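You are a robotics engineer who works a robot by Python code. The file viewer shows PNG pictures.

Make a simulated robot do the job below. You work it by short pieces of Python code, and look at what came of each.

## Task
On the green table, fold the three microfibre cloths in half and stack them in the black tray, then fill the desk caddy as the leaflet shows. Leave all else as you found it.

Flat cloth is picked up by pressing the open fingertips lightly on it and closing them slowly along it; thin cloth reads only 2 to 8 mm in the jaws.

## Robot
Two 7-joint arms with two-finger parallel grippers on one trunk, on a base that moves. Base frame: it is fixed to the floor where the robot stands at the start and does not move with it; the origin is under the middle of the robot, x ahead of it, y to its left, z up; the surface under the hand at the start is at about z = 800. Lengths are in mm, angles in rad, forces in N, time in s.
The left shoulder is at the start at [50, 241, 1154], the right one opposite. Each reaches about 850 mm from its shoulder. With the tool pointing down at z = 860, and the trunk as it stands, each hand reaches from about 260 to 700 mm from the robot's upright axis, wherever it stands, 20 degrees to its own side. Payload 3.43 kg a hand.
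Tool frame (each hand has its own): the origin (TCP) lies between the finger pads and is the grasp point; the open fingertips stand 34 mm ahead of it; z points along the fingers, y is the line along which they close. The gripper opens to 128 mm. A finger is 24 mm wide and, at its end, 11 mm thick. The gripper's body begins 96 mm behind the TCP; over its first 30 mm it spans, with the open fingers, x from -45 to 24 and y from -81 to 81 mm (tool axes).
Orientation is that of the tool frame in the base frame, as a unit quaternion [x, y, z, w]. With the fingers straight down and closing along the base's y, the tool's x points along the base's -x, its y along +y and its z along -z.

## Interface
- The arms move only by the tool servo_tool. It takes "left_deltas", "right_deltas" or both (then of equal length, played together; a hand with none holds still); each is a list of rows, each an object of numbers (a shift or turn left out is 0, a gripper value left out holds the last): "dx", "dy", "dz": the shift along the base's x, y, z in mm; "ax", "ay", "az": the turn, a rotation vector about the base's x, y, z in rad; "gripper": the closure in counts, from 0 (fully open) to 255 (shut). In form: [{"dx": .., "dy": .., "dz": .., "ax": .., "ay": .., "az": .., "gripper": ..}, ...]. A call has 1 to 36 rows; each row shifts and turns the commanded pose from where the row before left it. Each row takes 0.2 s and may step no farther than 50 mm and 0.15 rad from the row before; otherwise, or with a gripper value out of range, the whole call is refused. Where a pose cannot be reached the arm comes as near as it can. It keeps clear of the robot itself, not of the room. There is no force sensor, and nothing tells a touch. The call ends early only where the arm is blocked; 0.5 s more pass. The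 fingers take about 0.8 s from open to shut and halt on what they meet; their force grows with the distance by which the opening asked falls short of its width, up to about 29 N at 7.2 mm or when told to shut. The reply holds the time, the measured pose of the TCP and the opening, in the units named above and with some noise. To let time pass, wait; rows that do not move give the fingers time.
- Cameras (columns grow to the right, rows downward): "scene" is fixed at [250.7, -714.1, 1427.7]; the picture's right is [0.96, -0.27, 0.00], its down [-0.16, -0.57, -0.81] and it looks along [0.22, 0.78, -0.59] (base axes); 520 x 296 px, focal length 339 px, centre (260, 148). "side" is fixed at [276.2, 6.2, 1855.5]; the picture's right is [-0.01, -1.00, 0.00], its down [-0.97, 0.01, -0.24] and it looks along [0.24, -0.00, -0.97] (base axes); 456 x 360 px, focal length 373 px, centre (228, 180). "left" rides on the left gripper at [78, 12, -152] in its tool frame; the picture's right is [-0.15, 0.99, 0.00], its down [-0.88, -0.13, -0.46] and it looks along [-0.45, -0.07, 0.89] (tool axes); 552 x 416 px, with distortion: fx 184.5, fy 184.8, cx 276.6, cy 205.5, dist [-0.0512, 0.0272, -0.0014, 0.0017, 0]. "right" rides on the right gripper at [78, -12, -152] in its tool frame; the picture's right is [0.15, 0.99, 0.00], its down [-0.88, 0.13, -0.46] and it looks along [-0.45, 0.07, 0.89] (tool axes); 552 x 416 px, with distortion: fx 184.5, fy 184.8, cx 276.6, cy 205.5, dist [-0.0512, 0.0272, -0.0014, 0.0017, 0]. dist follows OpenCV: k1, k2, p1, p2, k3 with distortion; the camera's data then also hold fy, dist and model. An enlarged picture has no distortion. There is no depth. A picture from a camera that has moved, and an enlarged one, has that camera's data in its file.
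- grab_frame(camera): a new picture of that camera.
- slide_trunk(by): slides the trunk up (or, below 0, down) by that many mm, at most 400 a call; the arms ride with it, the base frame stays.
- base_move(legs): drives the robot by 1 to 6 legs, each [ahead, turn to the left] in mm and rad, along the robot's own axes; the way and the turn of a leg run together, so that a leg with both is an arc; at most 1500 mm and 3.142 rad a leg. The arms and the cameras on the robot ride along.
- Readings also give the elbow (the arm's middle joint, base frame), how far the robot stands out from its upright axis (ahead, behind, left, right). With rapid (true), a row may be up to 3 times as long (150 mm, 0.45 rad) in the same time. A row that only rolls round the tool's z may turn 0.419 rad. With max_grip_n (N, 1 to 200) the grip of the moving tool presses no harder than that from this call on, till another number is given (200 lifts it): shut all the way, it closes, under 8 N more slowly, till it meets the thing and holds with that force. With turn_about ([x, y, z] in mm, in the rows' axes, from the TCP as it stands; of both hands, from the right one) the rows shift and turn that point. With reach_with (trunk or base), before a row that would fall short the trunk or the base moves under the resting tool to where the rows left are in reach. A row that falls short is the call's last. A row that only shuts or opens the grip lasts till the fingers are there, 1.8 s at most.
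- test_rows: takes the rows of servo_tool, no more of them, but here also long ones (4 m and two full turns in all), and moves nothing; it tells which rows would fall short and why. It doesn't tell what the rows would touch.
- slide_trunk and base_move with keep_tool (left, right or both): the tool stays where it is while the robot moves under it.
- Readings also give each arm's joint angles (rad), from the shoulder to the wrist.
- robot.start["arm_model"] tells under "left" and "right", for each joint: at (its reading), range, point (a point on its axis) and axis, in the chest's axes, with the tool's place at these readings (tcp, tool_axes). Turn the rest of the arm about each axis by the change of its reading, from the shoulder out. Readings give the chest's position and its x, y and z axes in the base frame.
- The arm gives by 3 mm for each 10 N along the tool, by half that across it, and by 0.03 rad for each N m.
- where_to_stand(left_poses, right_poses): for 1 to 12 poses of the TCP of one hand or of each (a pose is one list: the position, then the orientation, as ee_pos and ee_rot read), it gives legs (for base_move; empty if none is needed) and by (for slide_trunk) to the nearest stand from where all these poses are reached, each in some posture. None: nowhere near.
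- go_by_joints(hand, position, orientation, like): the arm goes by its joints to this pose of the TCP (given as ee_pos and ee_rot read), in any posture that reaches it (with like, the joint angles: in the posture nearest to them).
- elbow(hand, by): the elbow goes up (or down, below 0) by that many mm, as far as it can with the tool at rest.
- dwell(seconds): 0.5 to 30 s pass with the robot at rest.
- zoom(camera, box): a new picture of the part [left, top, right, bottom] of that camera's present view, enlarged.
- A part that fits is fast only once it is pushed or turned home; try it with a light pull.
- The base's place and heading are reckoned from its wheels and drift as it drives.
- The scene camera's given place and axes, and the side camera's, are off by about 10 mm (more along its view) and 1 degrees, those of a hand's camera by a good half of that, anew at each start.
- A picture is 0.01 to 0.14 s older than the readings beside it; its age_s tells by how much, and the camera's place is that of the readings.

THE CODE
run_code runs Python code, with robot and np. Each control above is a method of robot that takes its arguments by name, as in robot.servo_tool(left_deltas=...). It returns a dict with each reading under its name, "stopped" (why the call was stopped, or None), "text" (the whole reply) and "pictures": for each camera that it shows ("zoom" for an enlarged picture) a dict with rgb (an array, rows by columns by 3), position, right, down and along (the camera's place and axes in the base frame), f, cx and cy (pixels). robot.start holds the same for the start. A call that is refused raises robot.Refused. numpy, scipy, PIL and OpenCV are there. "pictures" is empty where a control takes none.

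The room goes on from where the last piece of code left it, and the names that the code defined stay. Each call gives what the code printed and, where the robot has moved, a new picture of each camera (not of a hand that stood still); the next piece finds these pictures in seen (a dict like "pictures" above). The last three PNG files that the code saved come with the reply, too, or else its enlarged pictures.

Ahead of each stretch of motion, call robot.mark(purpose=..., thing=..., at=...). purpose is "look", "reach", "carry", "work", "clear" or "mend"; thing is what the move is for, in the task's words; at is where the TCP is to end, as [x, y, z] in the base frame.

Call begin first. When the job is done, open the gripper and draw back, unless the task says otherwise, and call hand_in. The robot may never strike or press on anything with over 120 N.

Request:
begin()

```text
The code runs in /workdir/runs/start0.
time_s: 0.0
left_ee_pos: [422.1, 319.5, 1080.7]
left_ee_rot: [0.0, 1.0, 0.0, 0.0]
left_width: 128.0
left_joint angles: [-0.518, 2.248, 0.7, 1.787, 2.149, -1.51, 0.597]
left_elbow: [164.0, 475.0, 1324.0]
right_ee_pos: [432.2, -84.3, 1035.6]
right_ee_rot: [0.001, 1.0, 0.0, -0.001]
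right_width: 128.0
right_joint angles: [1.73, 0.454, -1.395, 1.714, -1.389, 1.792, -1.848]
right_elbow: [333.0, -360.0, 1202.0]
trunk travel left (down, up): [-325.0, 76.0]
robot x, y, heading: [-2.8, 3.8, -0.005]
stands out: [480.0, 280.0, 550.0, 420.0]
chest position: [-0.0, 0.0, 1153.8]
chest axes: [[1.0, 0.0, 0.0], [0.0, 1.0, 0.0], [0.0, 0.0, 1.0]]
at 0 s; pictures: scene, right, left, side
```

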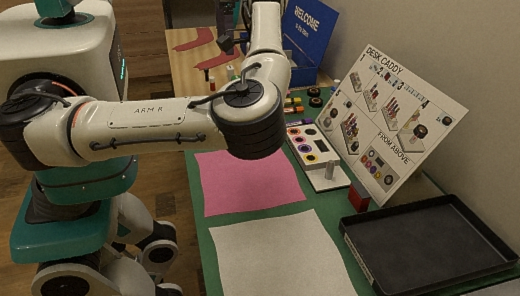

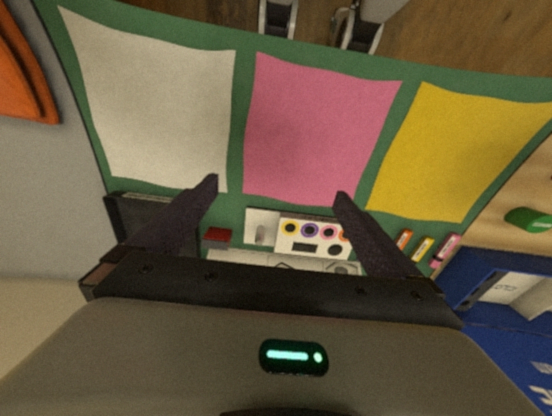

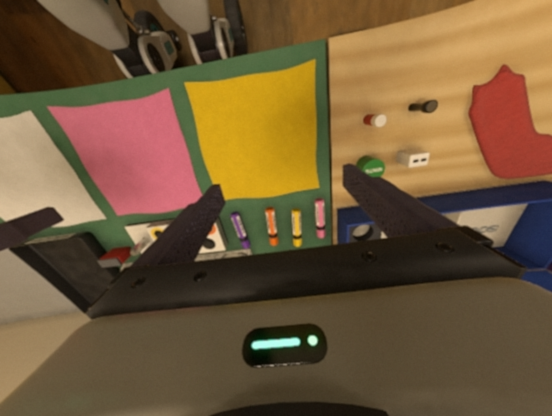

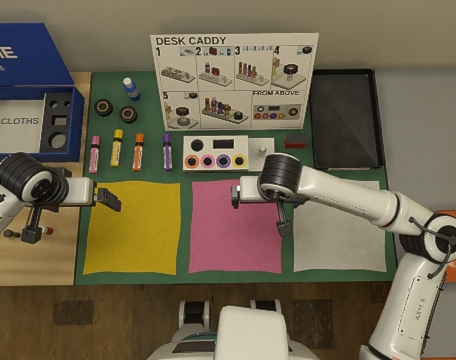

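```python
from PIL import Image
import cv2, json
print(robot.start.keys())
print(robot.start['arm_model'])
for k,p in robot.start['pictures'].items():
    print(k,{a:b for a,b in p.items() if a!='rgb'})
def zm(cam,box,name):
    r=robot.zoom(camera=cam,box=box)
    p=r['pictures']['zoom']
    Image.fromarray(p['rgb']).save(name)
    print(name,p['rgb'].shape,{a:b for a,b in p.items() if a!='rgb'})
    return p
z1=zm('side',[145,28,325,135],'z1.png')
z2=zm('scene',[305,35,480,215],'z2.png')
z3=zm('side',[78,65,310,185],'z3.png')
```

```text
dict_keys(['stopped', 'text', 'time_s', 'left_ee_pos', 'left_ee_rot', 'left_width', 'left_joint angles', 'left_elbow', 'right_ee_pos', 'right_ee_rot', 'right_width', 'right_joint angles', 'right_elbow', 'trunk travel left (down, up)', 'robot x, y, heading', 'stands out', 'chest position', 'chest axes', 'pictures', 'arm_model'])
{'left': {'at': [-0.51784, 2.24868, 0.7004, 1.78652, 2.14798, -1.51006, 0.59743], 'range': [[-1.15192, 2.96706], [-0.40143, 2.56563], [-2.56563, 2.56563], [0.03491, 2.51327], [-2.86234, 2.86234], [-2.00713, 2.00713], [-3.00197, 3.00197]], 'point': [[50.0, 176.8, 0.0], [50.0, 241.2, 0.0], [78.9, 313.6, 50.7], [164.5, 474.5, 170.1], [253.7, 434.1, 175.2], [422.0, 319.5, 162.9], [422.0, 319.5, 107.9]], 'axis': [[0.0, -1.0, 0.0], [0.8689, 0.0, -0.4949], [-0.3104, -0.7789, -0.5449], [0.2653, 0.4795, -0.8365], [-0.8252, 0.5616, 0.0602], [-0.5626, -0.8267, 0.0], [-0.0004, 0.0003, 1.0]], 'slides': [False, False, False, False, False, False, False], 'tcp': [422.1, 319.5, -73.1], 'tool_axes': [[-1.0, 0.0002, -0.0004], [0.0002, 1.0, -0.0003], [0.0004, -0.0003, -1.0]]}, 'right': {'at': [1.7291, 0.45431, -1.39452, 1.71322, -1.38998, 1.79158, -1.849], 'range': [[-1.15192, 2.96706], [-0.40143, 2.56563], [-2.56563, 2.56563], [0.03491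, 2.51327], [-2.86234, 2.86234], [-2.00713, 2.00713], [-3.00197, 3.00197]], 'point': [[50.0, -176.7, 0.0], [50.0, -241.1, 0.0], [132.5, -282.0, 13.2], [333.0, -359.5, 48.7], [377.6, -275.7, 73.2], [432.5, -84.3, 117.8], [432.4, -84.3, 62.8]], 'axis': [[0.0, -1.0, 0.0], [0.1576, 0.0, -0.9875], [0.8873, -0.4389, 0.1416], [-0.2311, -0.1576, 0.9601], [0.2692, 0.9379, 0.2187], [-0.9613, 0.2756, 0.0011], [-0.0011, 0.0, -1.0]], 'slides': [False, False, False, False, False, False, False], 'tcp': [432.2, -84.3, -118.2], 'tool_axes': [[-1.0, 0.001, 0.0011], [0.001, 1.0, 0.0], [-0.0011, 0.0, -1.0]]}}
scene {'position': array([ 250.7, -714.1, 1427.7]), 'right': array([ 0.9619, -0.2734,  0.    ]), 'down': array([-0.1614, -0.5677, -0.8073]), 'along': array([ 0.2207,  0.7765, -0.5902]), 'f': 339.0, 'cx': 260.0, 'cy': 148.0, 'age_s': 0.08}
right {'position': array([ 355.4,  -95.4, 1187.9]), 'right': array([-1.470e-01,  9.892e-01,  7.000e-04]), 'down': array([0.8807, 0.1305, 0.4554]), 'along': array([ 0.4504,  0.0676, -0.8902]), 'f': 184.5, 'cx': 276.6, 'cy': 205.5, 'fy': 184.8, 'dist': array([-0.0512,  0.0272, -0.0014,  0.0017,  0.    ]), 'model': 'radial', 'age_s': 0.03}
left {'position': array([ 344.4,  331.6, 1233. ]), 'right': array([1.450e-01, 9.894e-01, 6.000e-04]), 'down': array([ 0.8803, -0.1293,  0.4564]), 'along': array([ 0.4517, -0.0657, -0.8897]), 'f': 184.5, 'cx': 276.6, 'cy': 205.5, 'fy': 184.8, 'dist': array([-0.0512,  0.0272, -0.0014,  0.0017,  0.    ]), 'model': 'radial', 'age_s': 0.044}
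side {'position': array([ 276.2,    6.2, 1855.5]), 'right': array([-0.0136, -0.9999,  0.    ]), 'down': array([-0.9716,  0.0132, -0.2362]), 'along': array([ 0.2362, -0.0032, -0.9717]), 'f': 372.7, 'cx': 228.0, 'cy': 180.0, 'age_s': 0.087}
z1.png (360, 456, 3) {'position': array([ 276.2,    6.2, 1855.5]), 'right': array([-0.0136, -0.9999,  0.    ]), 'down': array([-0.9716,  0.0132, -0.2362]), 'along': array([ 0.2362, -0.0032, -0.9717]), 'f': 944.3, 'cx': 210.3, 'cy': 429.5, 'age_s': 0.087}
z2.png (296, 520, 3) {'position': array([ 250.7, -714.1, 1427.7]), 'right': array([ 0.9619, -0.2734,  0.    ]), 'down': array([-0.1614, -0.5677, -0.8073]), 'along': array([ 0.2207,  0.7765, -0.5902]), 'f': 557.5, 'cx': 92.4, 'cy': 185.8, 'age_s': 0.08}
z3.png (360, 456, 3) {'position': array([ 276.2,    6.2, 1855.5]), 'right': array([-0.0136, -0.9999,  0.    ]), 'down': array([-0.9716,  0.0132, -0.2362]), 'along': array([ 0.2362, -0.0032, -0.9717]), 'f': 732.6, 'cx': 294.8, 'cy': 288.1, 'age_s': 0.087}
at 0 s; pictures: z1.png, z2.png, z3.png
```

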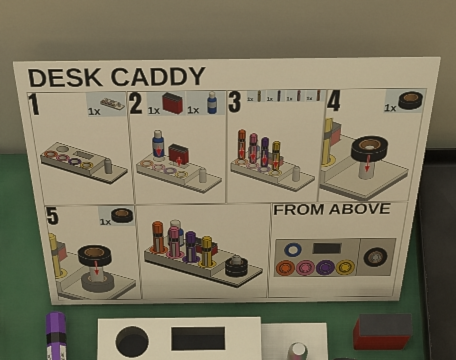

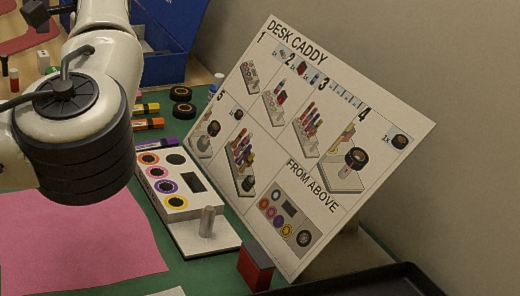

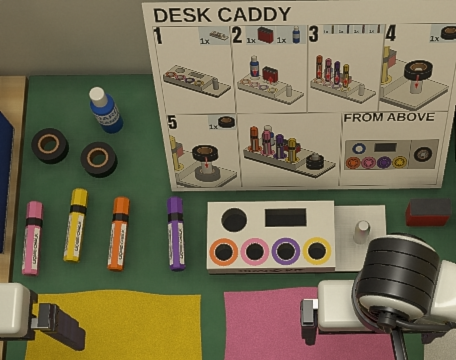

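```python
def zm(cam,box,name,up=2,pr=False):
    r=robot.zoom(camera=cam,box=box)
    p=r['pictures']['zoom']
    im=Image.fromarray(p['rgb'])
    im.resize((im.width*up,im.height*up),Image.BICUBIC).save(name)
    if pr: print(name,p['rgb'].shape,{a:b for a,b in p.items() if a!='rgb'})
    return p
a=zm('side',[192,55,252,107],'z1.png')
b=zm('side',[230,55,300,110],'z2.png')
c=zm('side',[196,93,306,133],'z3.png')
```

```text
at 0 s; pictures: z1.png, z2.png, z3.png
```

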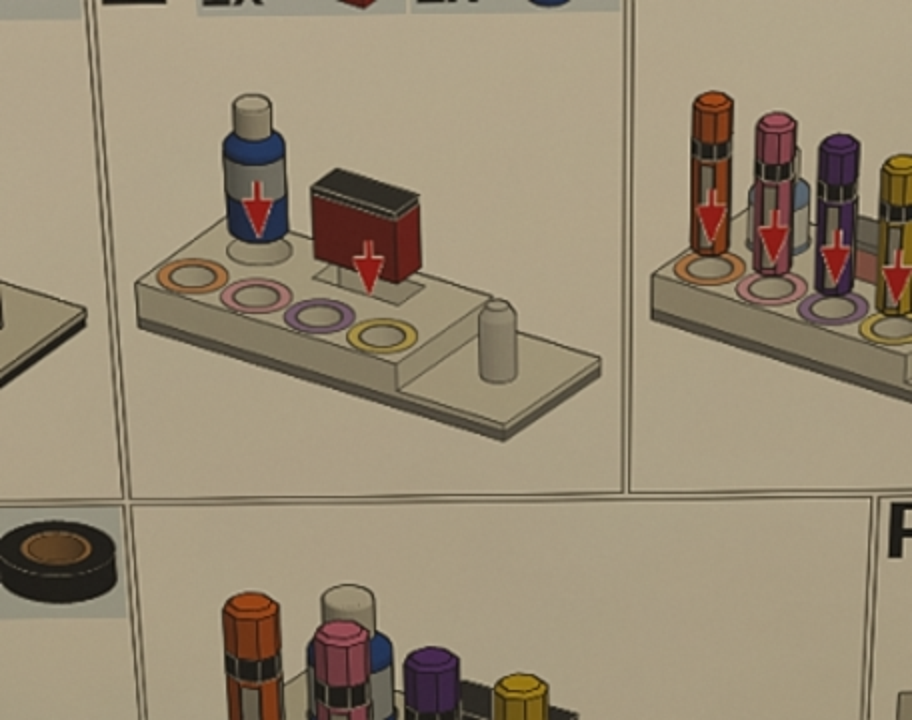

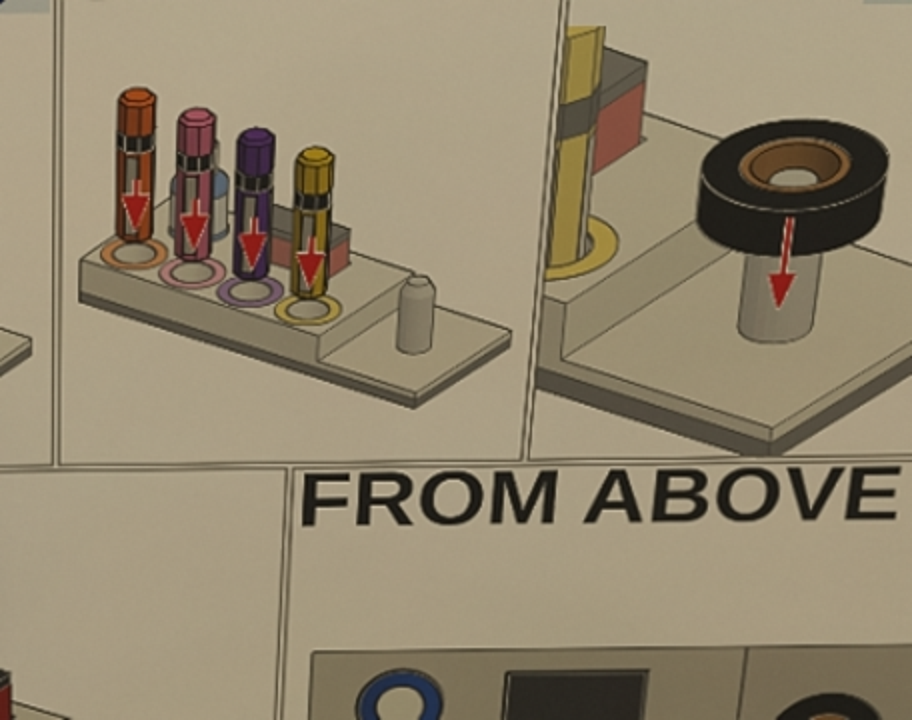

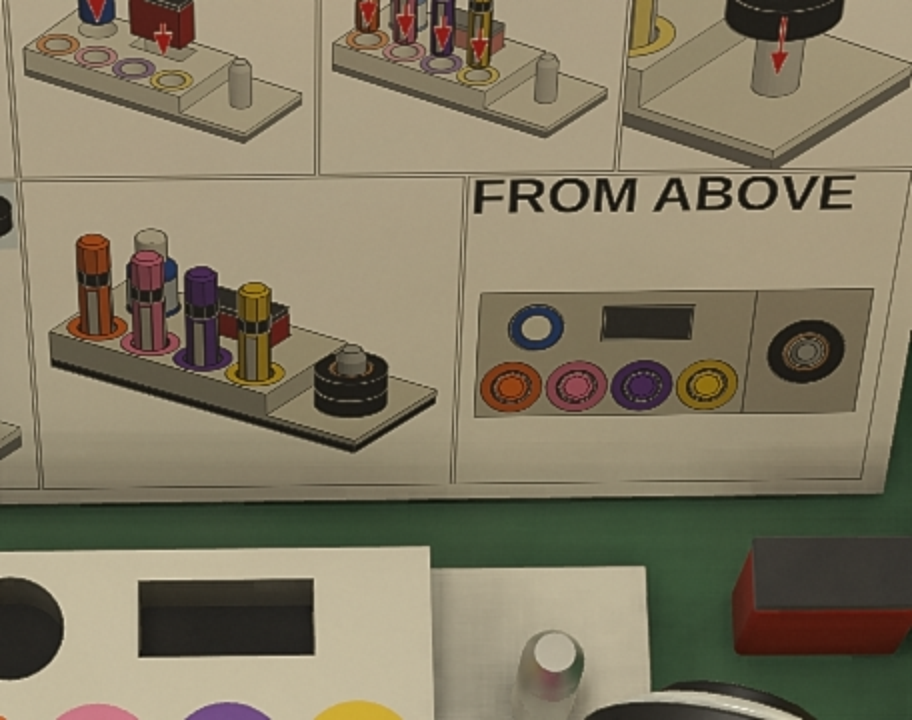

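```python
a=zm('side',[82,122,180,182],'z1.png',pr=True)
b=zm('side',[82,68,162,131],'z2.png',pr=True)
c=zm('side',[178,110,316,180],'z3.png',pr=True)
```

```text
z1.png (360, 456, 3) {'position': array([ 276.2,    6.2, 1855.5]), 'right': array([-0.0136, -0.9999,  0.    ]), 'down': array([-0.9716,  0.0132, -0.2362]), 'along': array([ 0.2362, -0.0032, -0.9717]), 'f': 1734.4, 'cx': 679.3, 'cy': 310.3, 'age_s': 0.087}
z2.png (360, 456, 3) {'position': array([ 276.2,    6.2, 1855.5]), 'right': array([-0.0136, -0.9999,  0.    ]), 'down': array([-0.9716,  0.0132, -0.2362]), 'along': array([ 0.2362, -0.0032, -0.9717]), 'f': 2124.6, 'cx': 832.2, 'cy': 638.9, 'age_s': 0.087}
z3.png (360, 456, 3) {'position': array([ 276.2,    6.2, 1855.5]), 'right': array([-0.0136, -0.9999,  0.    ]), 'down': array([-0.9716,  0.0132, -0.2362]), 'along': array([ 0.2362, -0.0032, -0.9717]), 'f': 1231.7, 'cx': 165.2, 'cy': 295.7, 'age_s': 0.087}
at 0 s; pictures: z1.png, z2.png, z3.png
```

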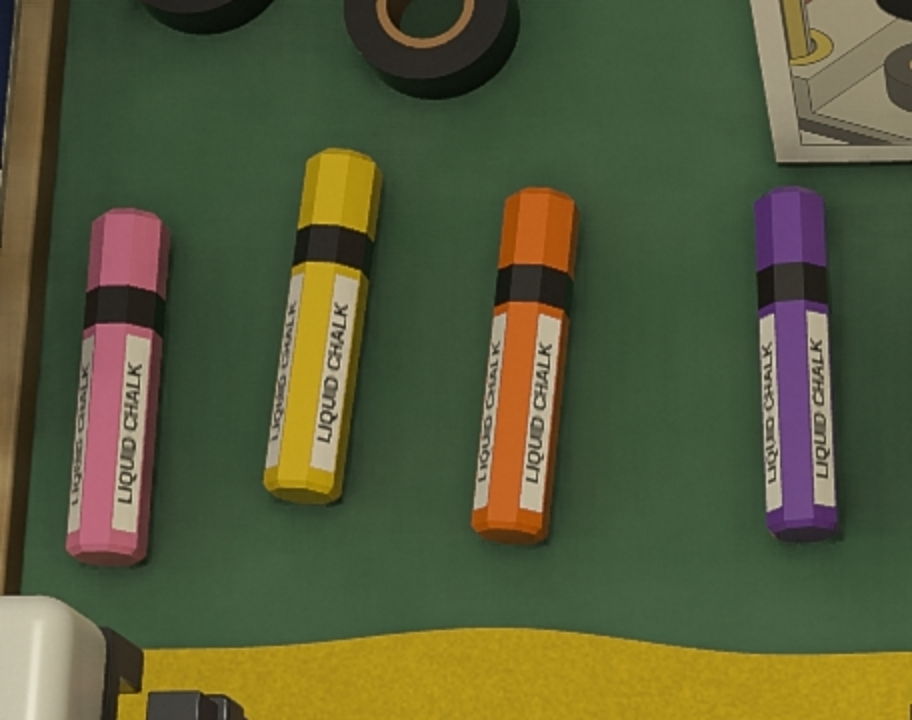

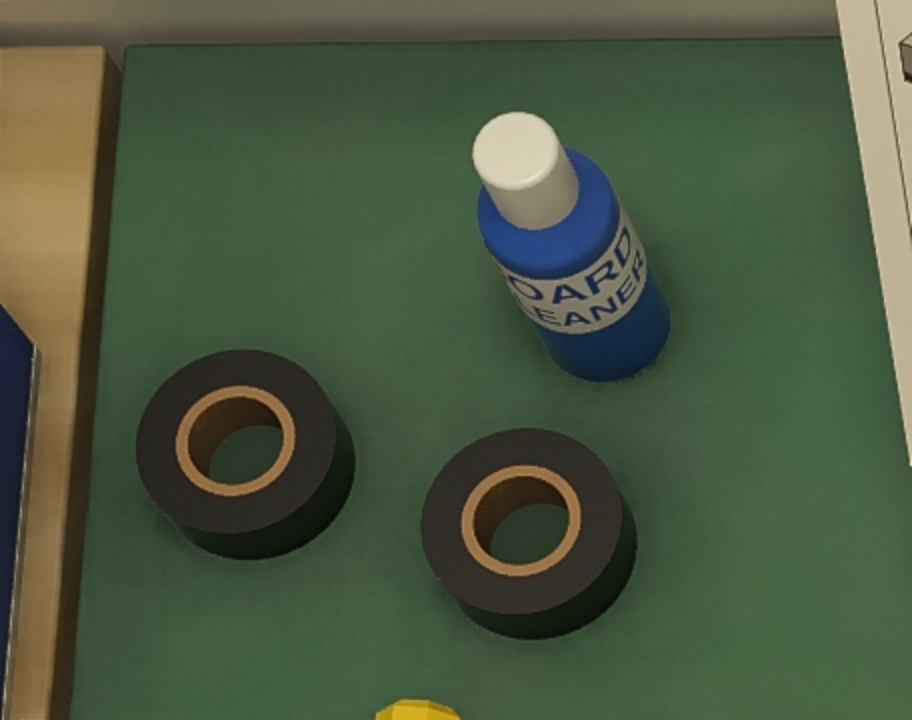

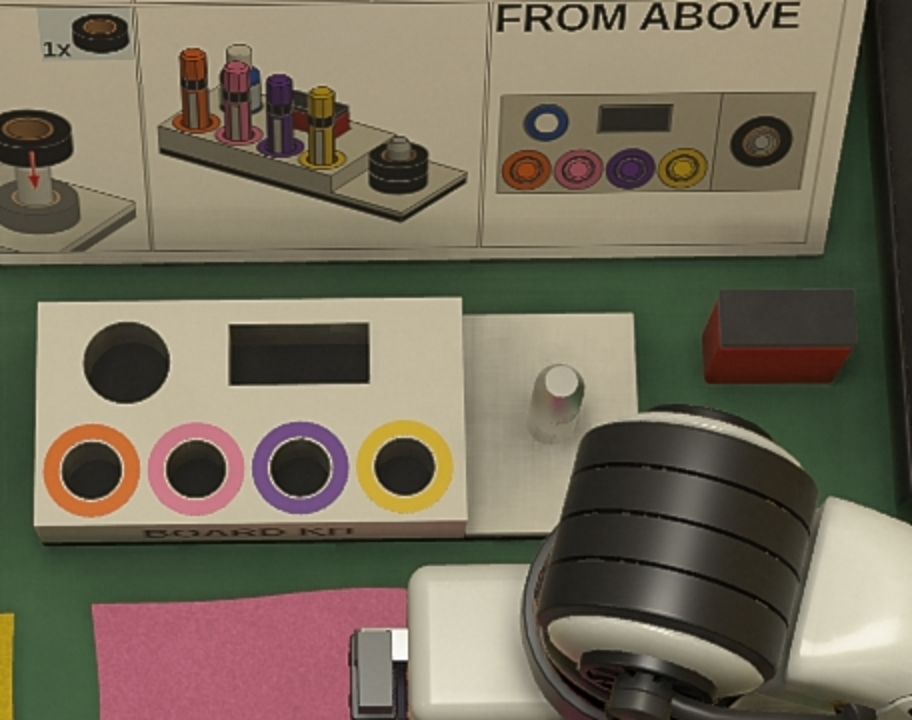

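```python
a=zm('side',[70,165,240,295],'z1.png',pr=True)
b=zm('side',[240,50,440,295],'z2.png',pr=True)
c=zm('scene',[180,100,520,296],'z3.png',pr=True)
```

```text
z1.png (360, 456, 3) {'position': array([ 276.2,    6.2, 1855.5]), 'right': array([-0.0136, -0.9999,  0.    ]), 'down': array([-0.9716,  0.0132, -0.2362]), 'along': array([ 0.2362, -0.0032, -0.9717]), 'f': 999.8, 'cx': 423.8, 'cy': 45.9, 'age_s': 0.087}
z2.png (360, 456, 3) {'position': array([ 276.2,    6.2, 1855.5]), 'right': array([-0.0136, -0.9999,  0.    ]), 'down': array([-0.9716,  0.0132, -0.2362]), 'along': array([ 0.2362, -0.0032, -0.9717]), 'f': 547.7, 'cx': 121.0, 'cy': 191.0, 'age_s': 0.087}
z3.png (296, 520, 3) {'position': array([ 250.7, -714.1, 1427.7]), 'right': array([ 0.9619, -0.2734,  0.    ]), 'down': array([-0.1614, -0.5677, -0.8073]), 'along': array([ 0.2207,  0.7765, -0.5902]), 'f': 512.0, 'cx': 127.3, 'cy': 72.5, 'age_s': 0.08}
at 0 s; pictures: z1.png, z2.png, z3.png
```

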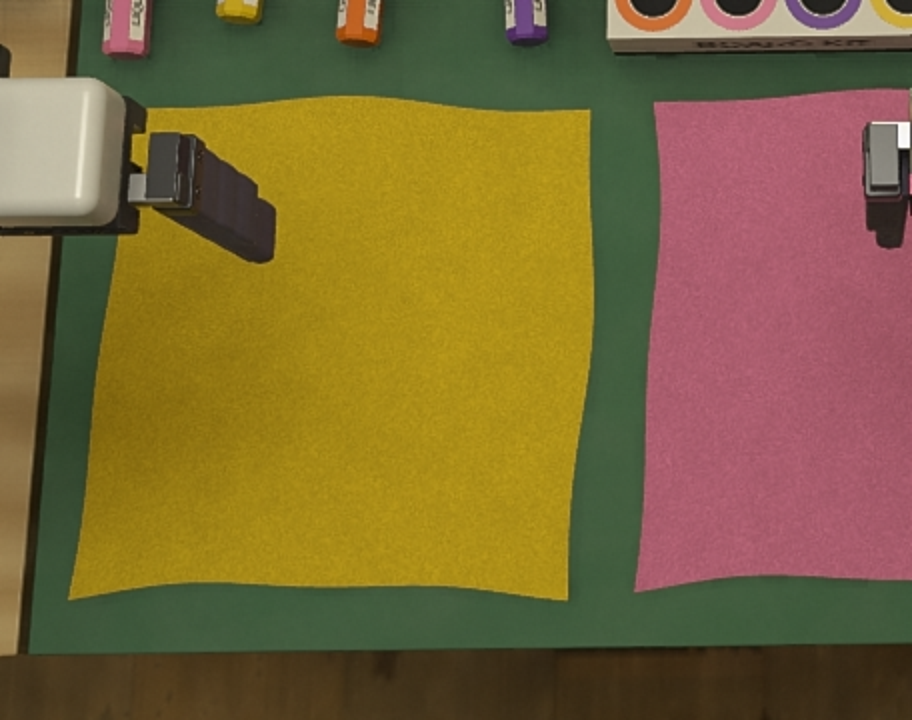

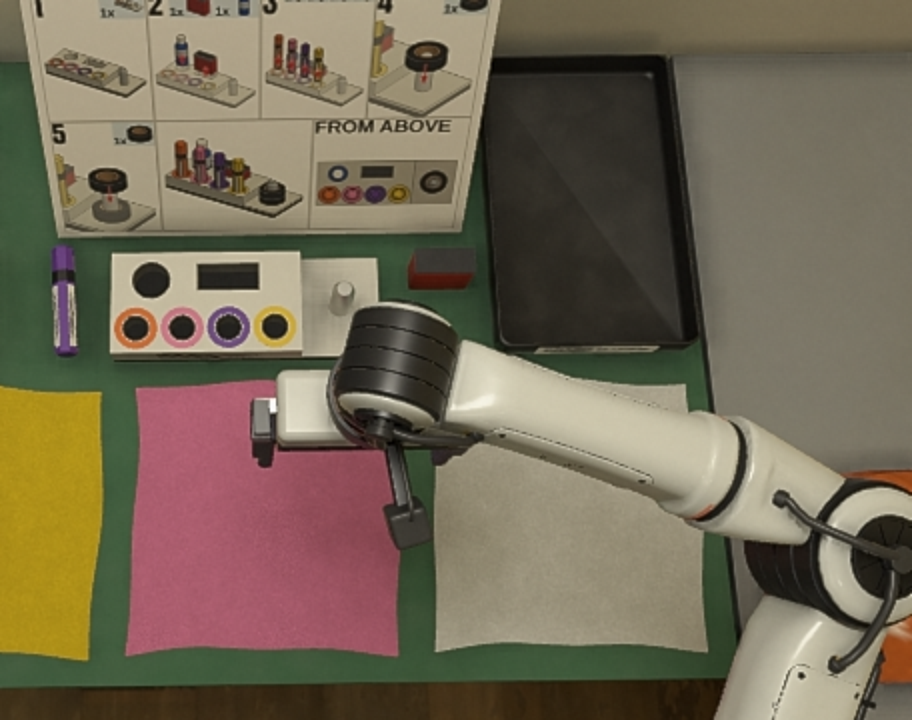

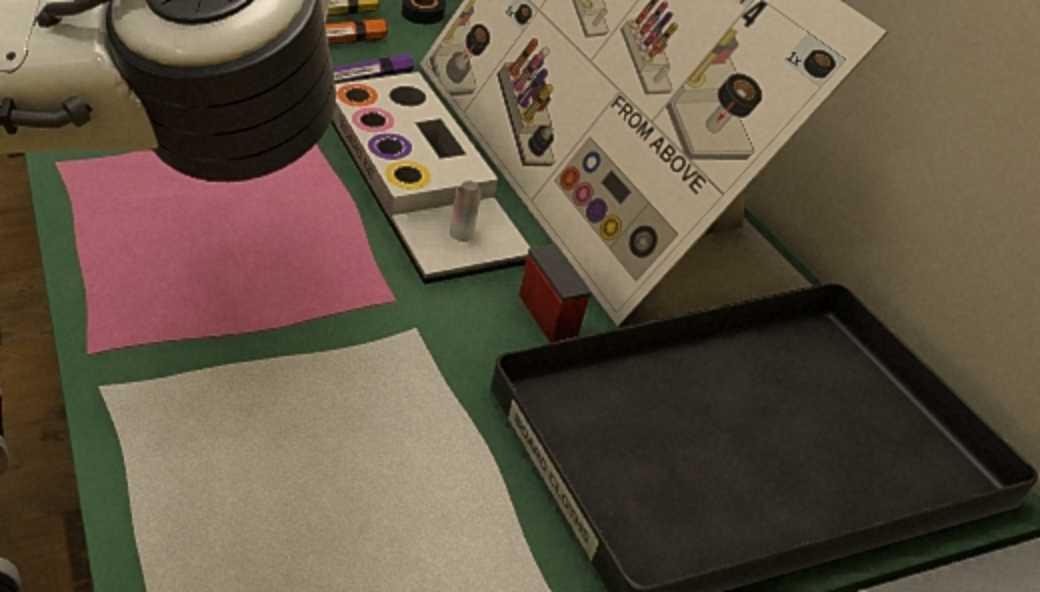

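```python
from scipy.spatial.transform import Rotation as Rot
from scipy.optimize import least_squares
def ray(p,u,v):
    if 'dist' in p and p.get('dist') is not None:
        K=np.array([[p['f'],0,p['cx']],[0,p.get('fy',p['f']),p['cy']],[0,0,1]])
        x,y=cv2.undistortPointsIter(np.array([[[u,v]]],float),K,np.array(p['dist']),None,None,(3,100,1e-9))[0,0]
    else:
        x=(u-p['cx'])/p['f']; y=(v-p['cy'])/p.get('fy',p['f'])
    d=np.array(p['along'])+x*np.array(p['right'])+y*np.array(p['down'])
    return np.array(p['position'],float),d/np.linalg.norm(d)
def onz(p,u,v,z):
    o,d=ray(p,u,v); return o+d*(z-o[2])/d[2]
def proj(p,X):
    d=np.array(X,float)-p['position']
    x=d@p['right']/(d@p['along']); y=d@p['down']/(d@p['along'])
    if 'dist' in p and p.get('dist') is not None:
        k1,k2,p1,p2,k3=p['dist']; r2=x*x+y*y; s=1+k1*r2+k2*r2*r2+k3*r2**3
        x,y=x*s+2*p1*x*y+p2*(r2+2*x*x), y*s+p1*(r2+2*y*y)+2*p2*x*y
    return np.array([p['cx']+p['f']*x,p['cy']+p.get('fy',p['f'])*y])
def tri(obs):
    A=np.zeros((3,3));b=np.zeros(3)
    rs=[ray(*o) for o in obs]
    for o,d in rs:
        M=np.eye(3)-np.outer(d,d);A+=M;b+=M@o
    X=np.linalg.solve(A,b)
    return X,[np.linalg.norm(np.cross(X-o,d)) for o,d in rs]
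np.set_printoptions(precision=1,suppress=True,linewidth=160)
L0=zm('left',[30,20,380,283],'z1.png',pr=True)
R0=zm('right',[40,0,552,300],'z2.png',pr=True)
S0=zm('side',[70,40,410,300],'z3.png',pr=True)
```

```text
z1.png (417, 552, 3) {'position': array([ 344.4,  331.6, 1233. ]), 'right': array([0.1, 1. , 0. ]), 'down': array([ 0.9, -0.1,  0.5]), 'along': array([ 0.5, -0.1, -0.9]), 'f': 287.5, 'cx': 387.2, 'cy': 294.1, 'age_s': 0.044}
z2.png (417, 552, 3) {'position': array([ 355.4,  -95.4, 1187.9]), 'right': array([-0.1,  1. ,  0. ]), 'down': array([0.9, 0.1, 0.5]), 'along': array([ 0.5,  0.1, -0.9]), 'f': 200.7, 'cx': 260.2, 'cy': 269.9, 'age_s': 0.03}
z3.png (360, 456, 3) {'position': array([ 276.2,    6.2, 1855.5]), 'right': array([-0., -1.,  0.]), 'down': array([-1. ,  0. , -0.2]), 'along': array([ 0.2, -0. , -1. ]), 'f': 499.9, 'cx': 211.9, 'cy': 193.4, 'age_s': 0.087}
at 0 s; pictures: z1.png, z2.png, z3.png
```

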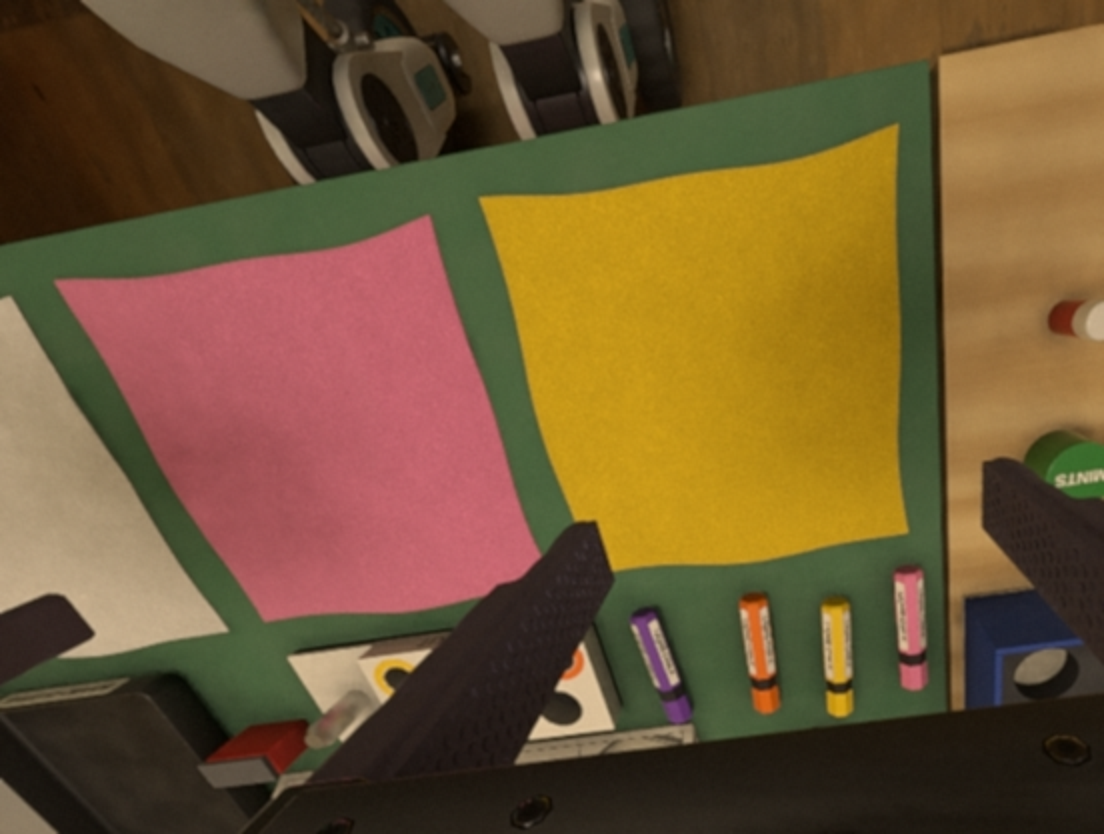

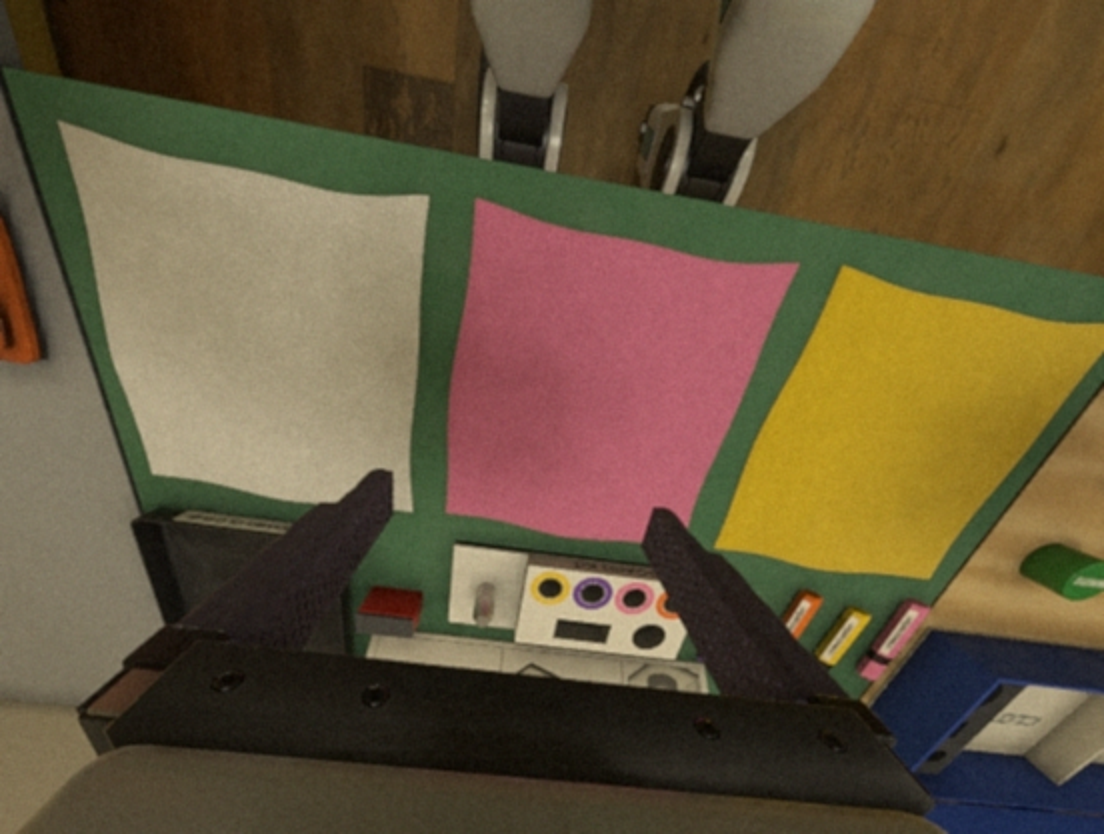

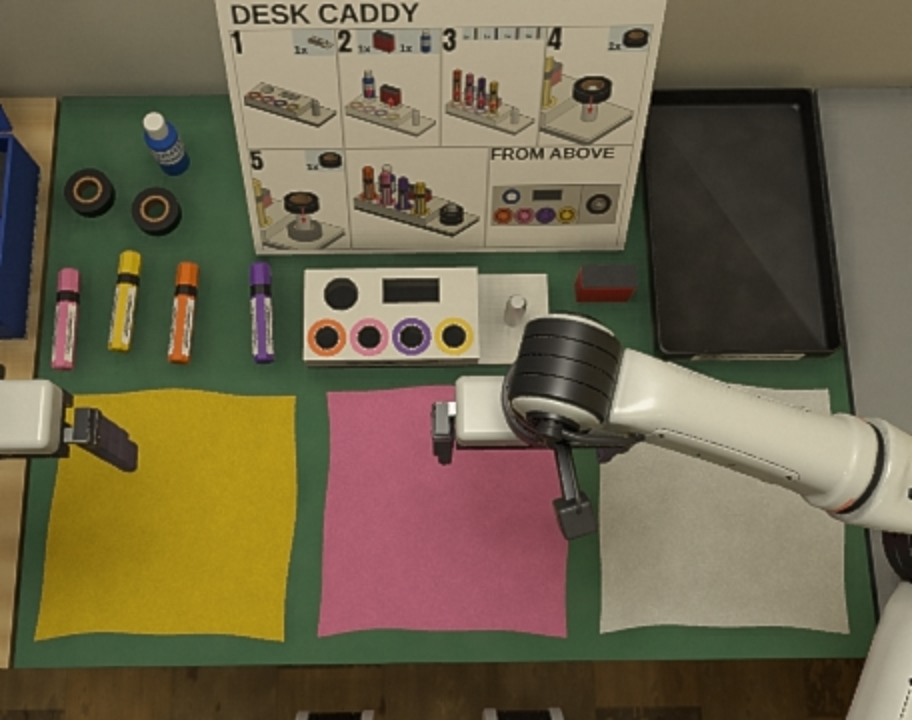

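```python
C0=c
H=lambda p,u,v:(p,u/2,v/2)
pts={
'YNL':[H(L0,898,124),H(S0,34,640)],
'YNR':[H(L0,480,197),H(R0,842,265),H(S0,284,642)],
'YFL':[H(L0,908,533),H(R0,929,579)],
'YFR':[H(R0,715,548),H(S0,296,396)],
'PNL':[H(L0,430,214),H(R0,799,263),H(S0,318,637),H(C0,56,162)],
'PNR':[H(L0,54,280),H(R0,476,198),H(S0,567,638),H(C0,88,353)],
'PFR':[H(L0,265,621),H(R0,446,513),H(C0,396,301)],
'WNL':[H(L0,11,296),H(R0,429,195),H(S0,600,633),H(C0,99,386)],
'WNR':[H(R0,58,120),H(S0,849,633)],
'WFL':[H(L0,229,632),H(R0,413,512),H(C0,416,328)],
'WFR':[H(R0,152,474),H(S0,828,389)],
}
for k,o in pts.items():
    X,e=tri(o); print(k,X,np.array(e),[onz(*q,800)[:2] for q in o])
```

```text
YNL [267.1 417.3 781. ] [6.3 6.3] [array([266. , 418.1]), array([271.5, 405.2])]
YNR [265.7 153.5 796.2] [2.6 2.7 3.6] [array([264.5, 156.9]), array([268.1, 153.5]), array([266.1, 149.4])]
YFL [535.9 415.4 790.4] [1.3 1.3] [array([530.4, 413.5]), array([532.9, 403.7])]
YFR [522.8 139.1 813.1] [1.6 1.6] [array([530.3, 146.8]), array([524.4, 141.4])]
PNL [274.  119.  807.9] [ 7.7  4.2  6.2 10.2] [array([268.5, 122.2]), array([272. , 118.6]), array([270.6, 114.7]), array([283.4, 138.7])]
PNR [ 270.5 -137.7  807.3] [4.5 3.3 4.6 6.7] [array([ 267.4, -139.9]), array([ 269.4, -141.8]), array([ 266.1, -140.3]), array([ 276.8, -126.8])]
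PFR [ 533.6 -145.5  802. ] [3.2 3.3 5.3] [array([ 531.5, -144.2]), array([ 531.9, -147.8]), array([ 540.2, -140. ])]
WNL [ 274.3 -172.4  806.8] [3.8 3.2 3.8 5.8] [array([ 271.8, -175.1]), array([ 272.9, -177. ]), array([ 270.6, -174.4]), array([ 280.1, -163.4])]
WNR [ 269.9 -426.1  811.9] [3. 3.] [array([ 269.9, -438.2]), array([ 267.1, -429.6])]
WFL [ 537.5 -180.   803.6] [2.  3.4 4.7] [array([ 537.3, -181.6]), array([ 535.8, -182.1]), array([ 544.2, -174. ])]
WFR [ 522.9 -428.4  815.9] [2.6 2.6] [array([ 532.6, -441.6]), array([ 524.3, -436.1])]
at 0 s; pictures: none, as the robot has not moved
```

```python
a=zm('scene',[0,60,300,296],'z1.png',pr=True)
b=zm('side',[120,260,340,360],'z2.png',pr=True)
C1=zm('scene',[260,20,520,296],'z3.png',pr=True,up=3)
```

```text
z1.png (296, 520, 3) {'position': array([ 250.7, -714.1, 1427.7]), 'right': array([ 1. , -0.3,  0. ]), 'down': array([-0.2, -0.6, -0.8]), 'along': array([ 0.2,  0.8, -0.6]), 'f': 425.2, 'cx': 326.1, 'cy': 110.4, 'age_s': 0.08}
z2.png (360, 456, 3) {'position': array([ 276.2,    6.2, 1855.5]), 'right': array([-0., -1.,  0.]), 'down': array([-1. ,  0. , -0.2]), 'along': array([ 0.2, -0. , -1. ]), 'f': 772.6, 'cx': 223.9, 'cy': -13.1, 'age_s': 0.087}
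z3.png (296, 520, 3) {'position': array([ 250.7, -714.1, 1427.7]), 'right': array([ 1. , -0.3,  0. ]), 'down': array([-0.2, -0.6, -0.8]), 'along': array([ 0.2,  0.8, -0.6]), 'f': 363.6, 'cx': 241.2, 'cy': 137.3, 'age_s': 0.08}
at 0 s; pictures: z1.png, z2.png, z3.png
```

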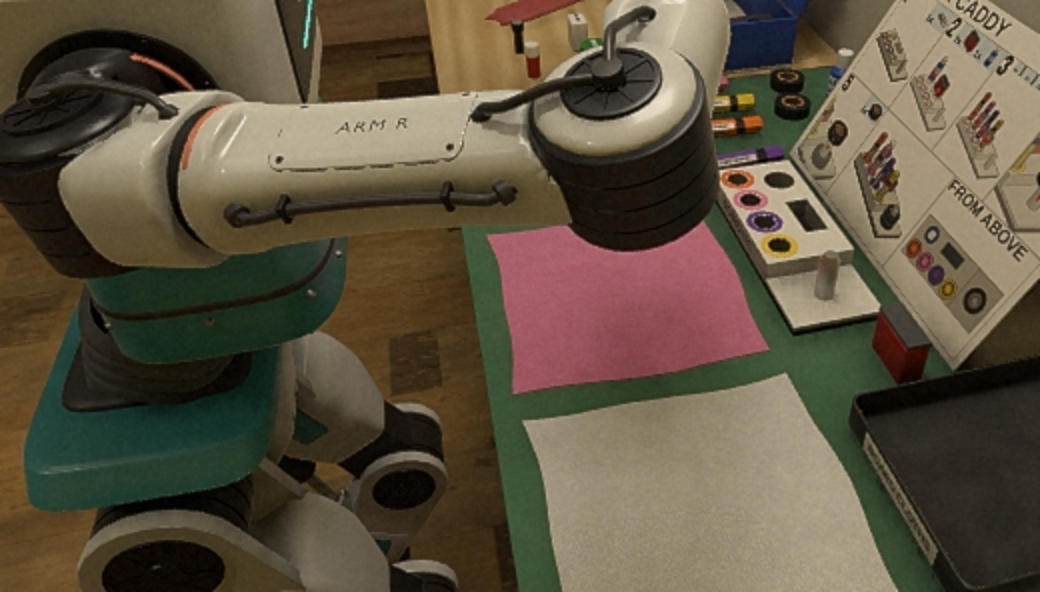

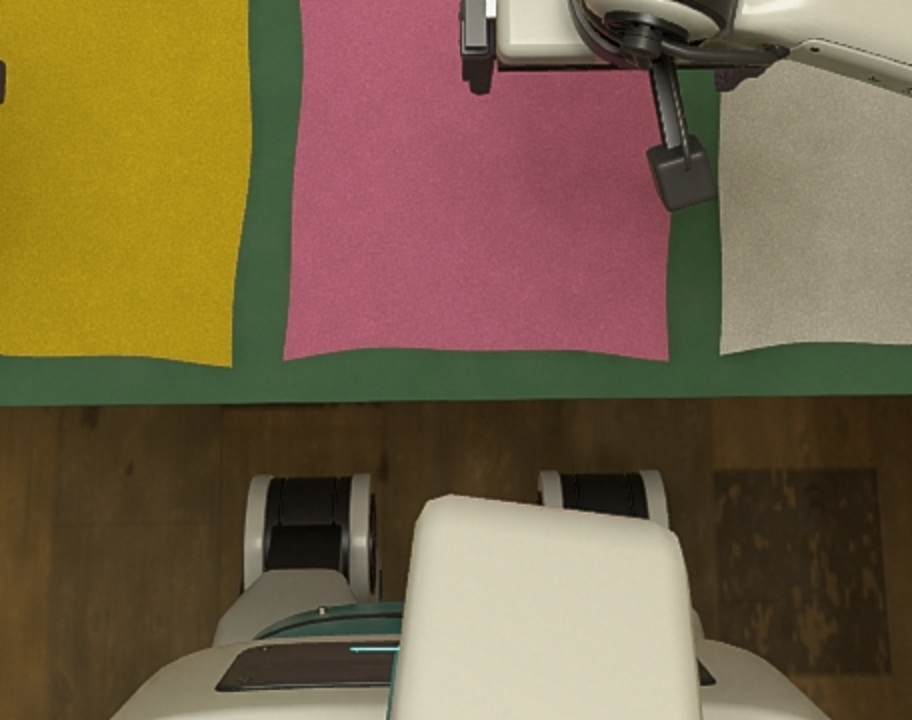

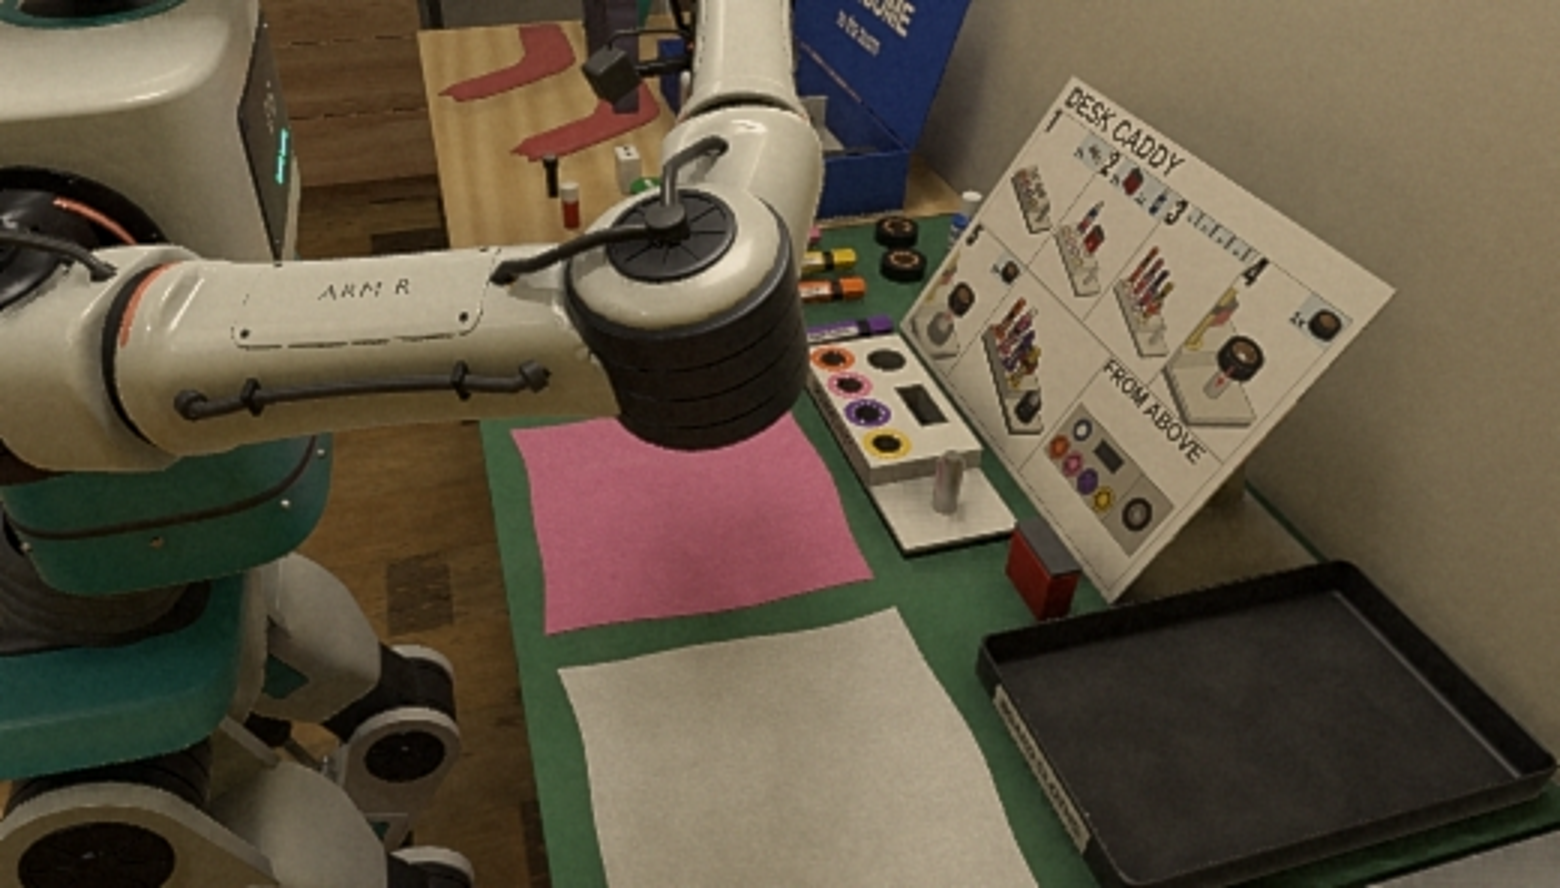

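```python
S1=zm('side',[140,20,400,190],'z1.png',pr=True,up=3)
T=lambda p,u,v:(p,u/3,v/3)
```

```text
z1.png (360, 456, 3) {'position': array([ 276.2,    6.2, 1855.5]), 'right': array([-0., -1.,  0.]), 'down': array([-1. ,  0. , -0.2]), 'along': array([ 0.2, -0. , -1. ]), 'f': 653.7, 'cx': 154.3, 'cy': 311.5, 'age_s': 0.087}
at 0 s; pictures: z1.png
```

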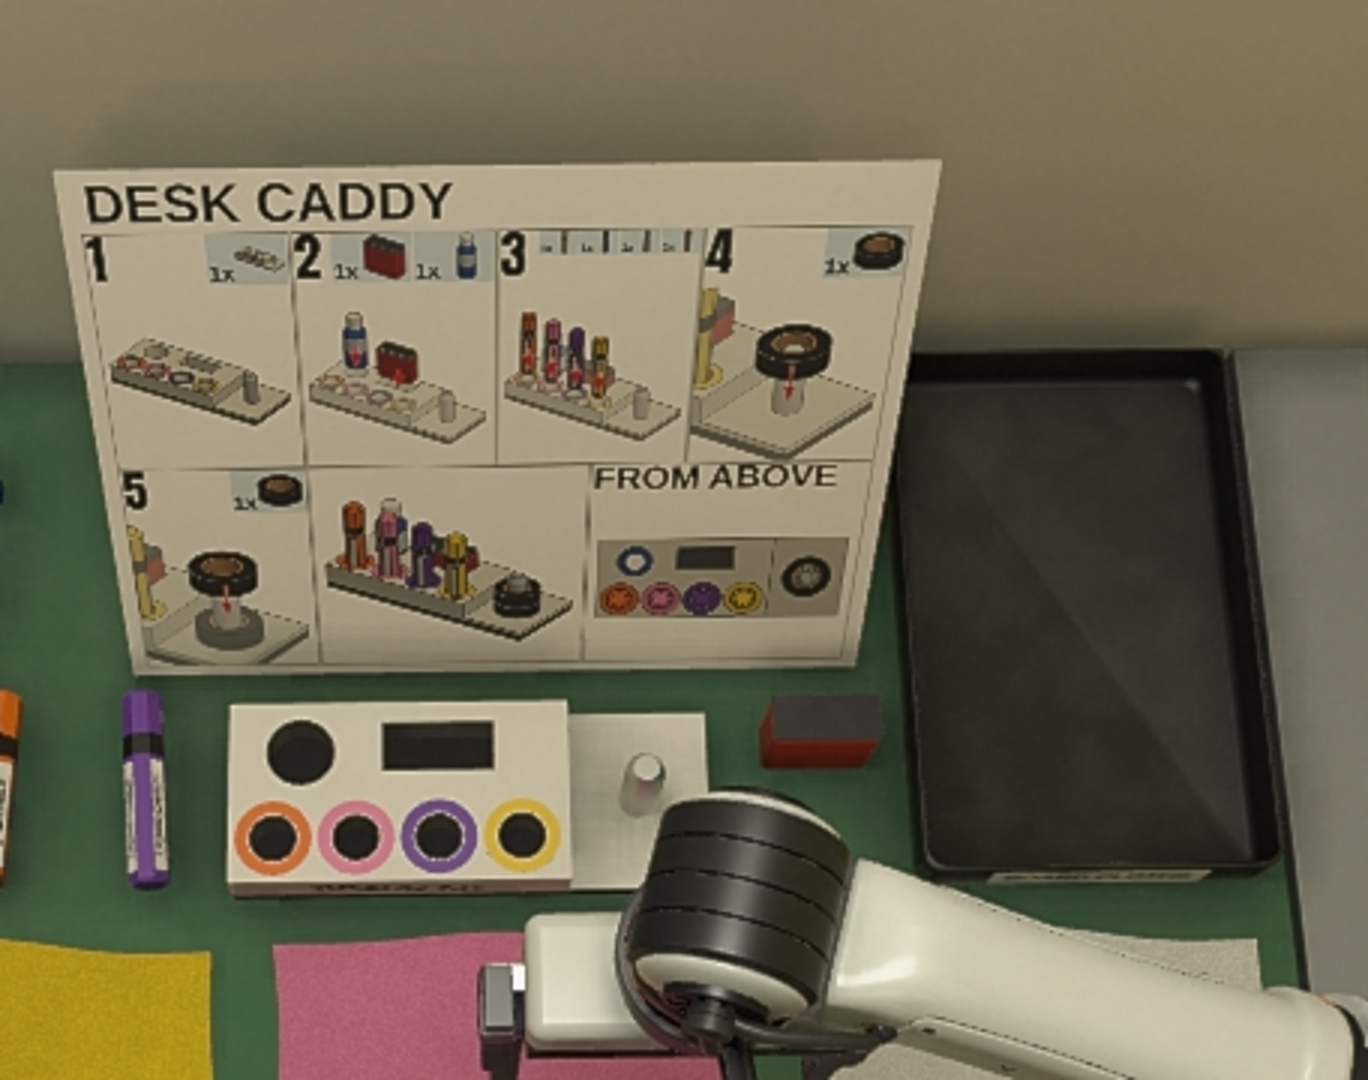

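```python
for p,n in [(L0,'left'),(R0,'right'),(S0,'side'),(S1,'side'),(C0,'scene'),(C1,'scene')]: p['cam']=n
pts.update({
'LTL':[T(S1,54,171),T(C1,1074,77)],
'LTR':[T(S1,941,159),T(C1,1396,290)],
'LBL':[T(S1,135,673),T(C1,899,326)],
'LBR':[T(S1,855,665),T(C1,1110,598)],
'cFR':[T(S1,567,700),H(C0,496,180),H(R0,515,641)],
'cNR':[T(S1,570,879),H(C0,391,195),H(R0,527,565),H(L0,359,659)],
'cFL':[T(S1,230,705),H(C0,417,72),H(L0,614,729)],
'bFR':[T(S1,705,713),H(R0,448,622)],
'bNR':[H(C0,424,276),H(R0,453,545),H(L0,288,655)],
'hY':[T(S1,521,834),H(C0,408,174),H(R0,549.5,587.5)],
'hV':[T(S1,438.5,835.5),H(C0,389.5,146),H(R0,591.5,593)],
'hP':[T(S1,355.5,836.5),H(C0,372,119),H(R0,634,598.5)],
'hO':[T(S1,272,837.5),H(C0,356,94)],
'hB':[T(S1,300.5,752),H(C0,407.5,96),H(R0,648,636)],
'peg':[T(S1,647,768),H(C0,468,185)],
})
pts['PFL']=[H(S0,327,392)]
ontable=[k for k in pts if k[0] in 'YPW']
def corr(p,c):
    # c: 6-vector; shift (cam axes) and rotation (cam axes)
    A=np.array([p['right'],p['down'],p['along']]).T
    B=A@Rot.from_rotvec(c[3:]).as_matrix()
    q=dict(p); q['position']=np.array(p['position'])+A@c[:3]; q['right'],q['down'],q['along']=B.T
    return q
cams=['left','right','side','scene']
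sig={'left':[3,3,4,.006,.006,.006],'right':[3,3,4,.006,.006,.006],'side':[6,6,10,.012,.012,.012],'scene':[6,6,10,.012,.012,.012]}
keys=list(pts)
def unpack(x):
    return {c:x[6*i:6*i+6]*np.array(sig[c]) for i,c in enumerate(cams)},{k:x[25+3*i:28+3*i] for i,k in enumerate(keys)},x[24]
def res(x):
    cc,P,zt=unpack(x); r=list(x[:24])+[(zt-801)/3]
    for k in keys:
        for p,u,v in pts[k]:
            r+=list((proj(corr(p,cc[p['cam']]),P[k])-[u,v])/0.5)
        if k in ontable: r.append((P[k][2]-zt)/0.5)
    return np.array(r)
x0=np.concatenate([np.zeros(24),[801]]+[tri(pts[k])[0] if len(pts[k])>1 else onz(*pts[k][0],800) for k in keys])
s=least_squares(res,x0,loss='soft_l1')
CC,P,zt=unpack(s.x)
print(zt,np.sqrt(np.mean(s.fun**2)))
for c_ in cams: print(c_,CC[c_][:3],np.degrees(CC[c_][3:]).round(2).tolist())
for k in keys: print(k,P[k])
```

```text
800.4245254518473 0.5097857575875722
left [-2.4  1.9  4. ] [-0.02, -0.11, 0.15]
right [ 2.1 -1.8 -1.3] [-0.42, 0.13, -0.14]
side [ -2.8  -2.  -19.2] [0.24, -0.11, -0.38]
scene [-0.9 -1.6 -2.8] [-0.6, -0.39, -0.75]
YNL [270.2 414.8 800.5]
YNR [267.6 155.3 800.4]
YFL [532.5 409.2 800.4]
YFR [530.2 149.7 800.5]
PNL [271.8 120.5 800.4]
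PNR [ 269.8 -139.5  800.5]
PFR [ 532.7 -145.7  800.1]
WNL [ 273.7 -174.7  800.4]
WNR [ 271.7 -434.6  800.5]
WFL [ 537.  -181.   800.5]
WFR [ 534.2 -439.2  800.4]
LTL [ 849.1  198.9 1060.5]
LTR [ 851.8 -221.  1061.5]
LBL [697.3 197.7 801.9]
LBR [ 698.  -221.2  807.5]
cFR [667.6 -51.9 831.3]
cNR [562.6 -51.4 833.9]
cFL [665.4 137.6 834.3]
bFR [ 666.2 -132.   813.8]
bNR [ 563.1 -133.8  809.5]
hY [588.8 -25.3 833. ]
hV [588.2  20.5 833.1]
hP [587.5  66.6 834.1]
hO [587.  112.9 834.6]
hB [637.8  97.9 832.5]
peg [614.9 -92.4 867.6]
PFL [534.5 114.6 800.4]
at 0 s; pictures: none, as the robot has not moved
```

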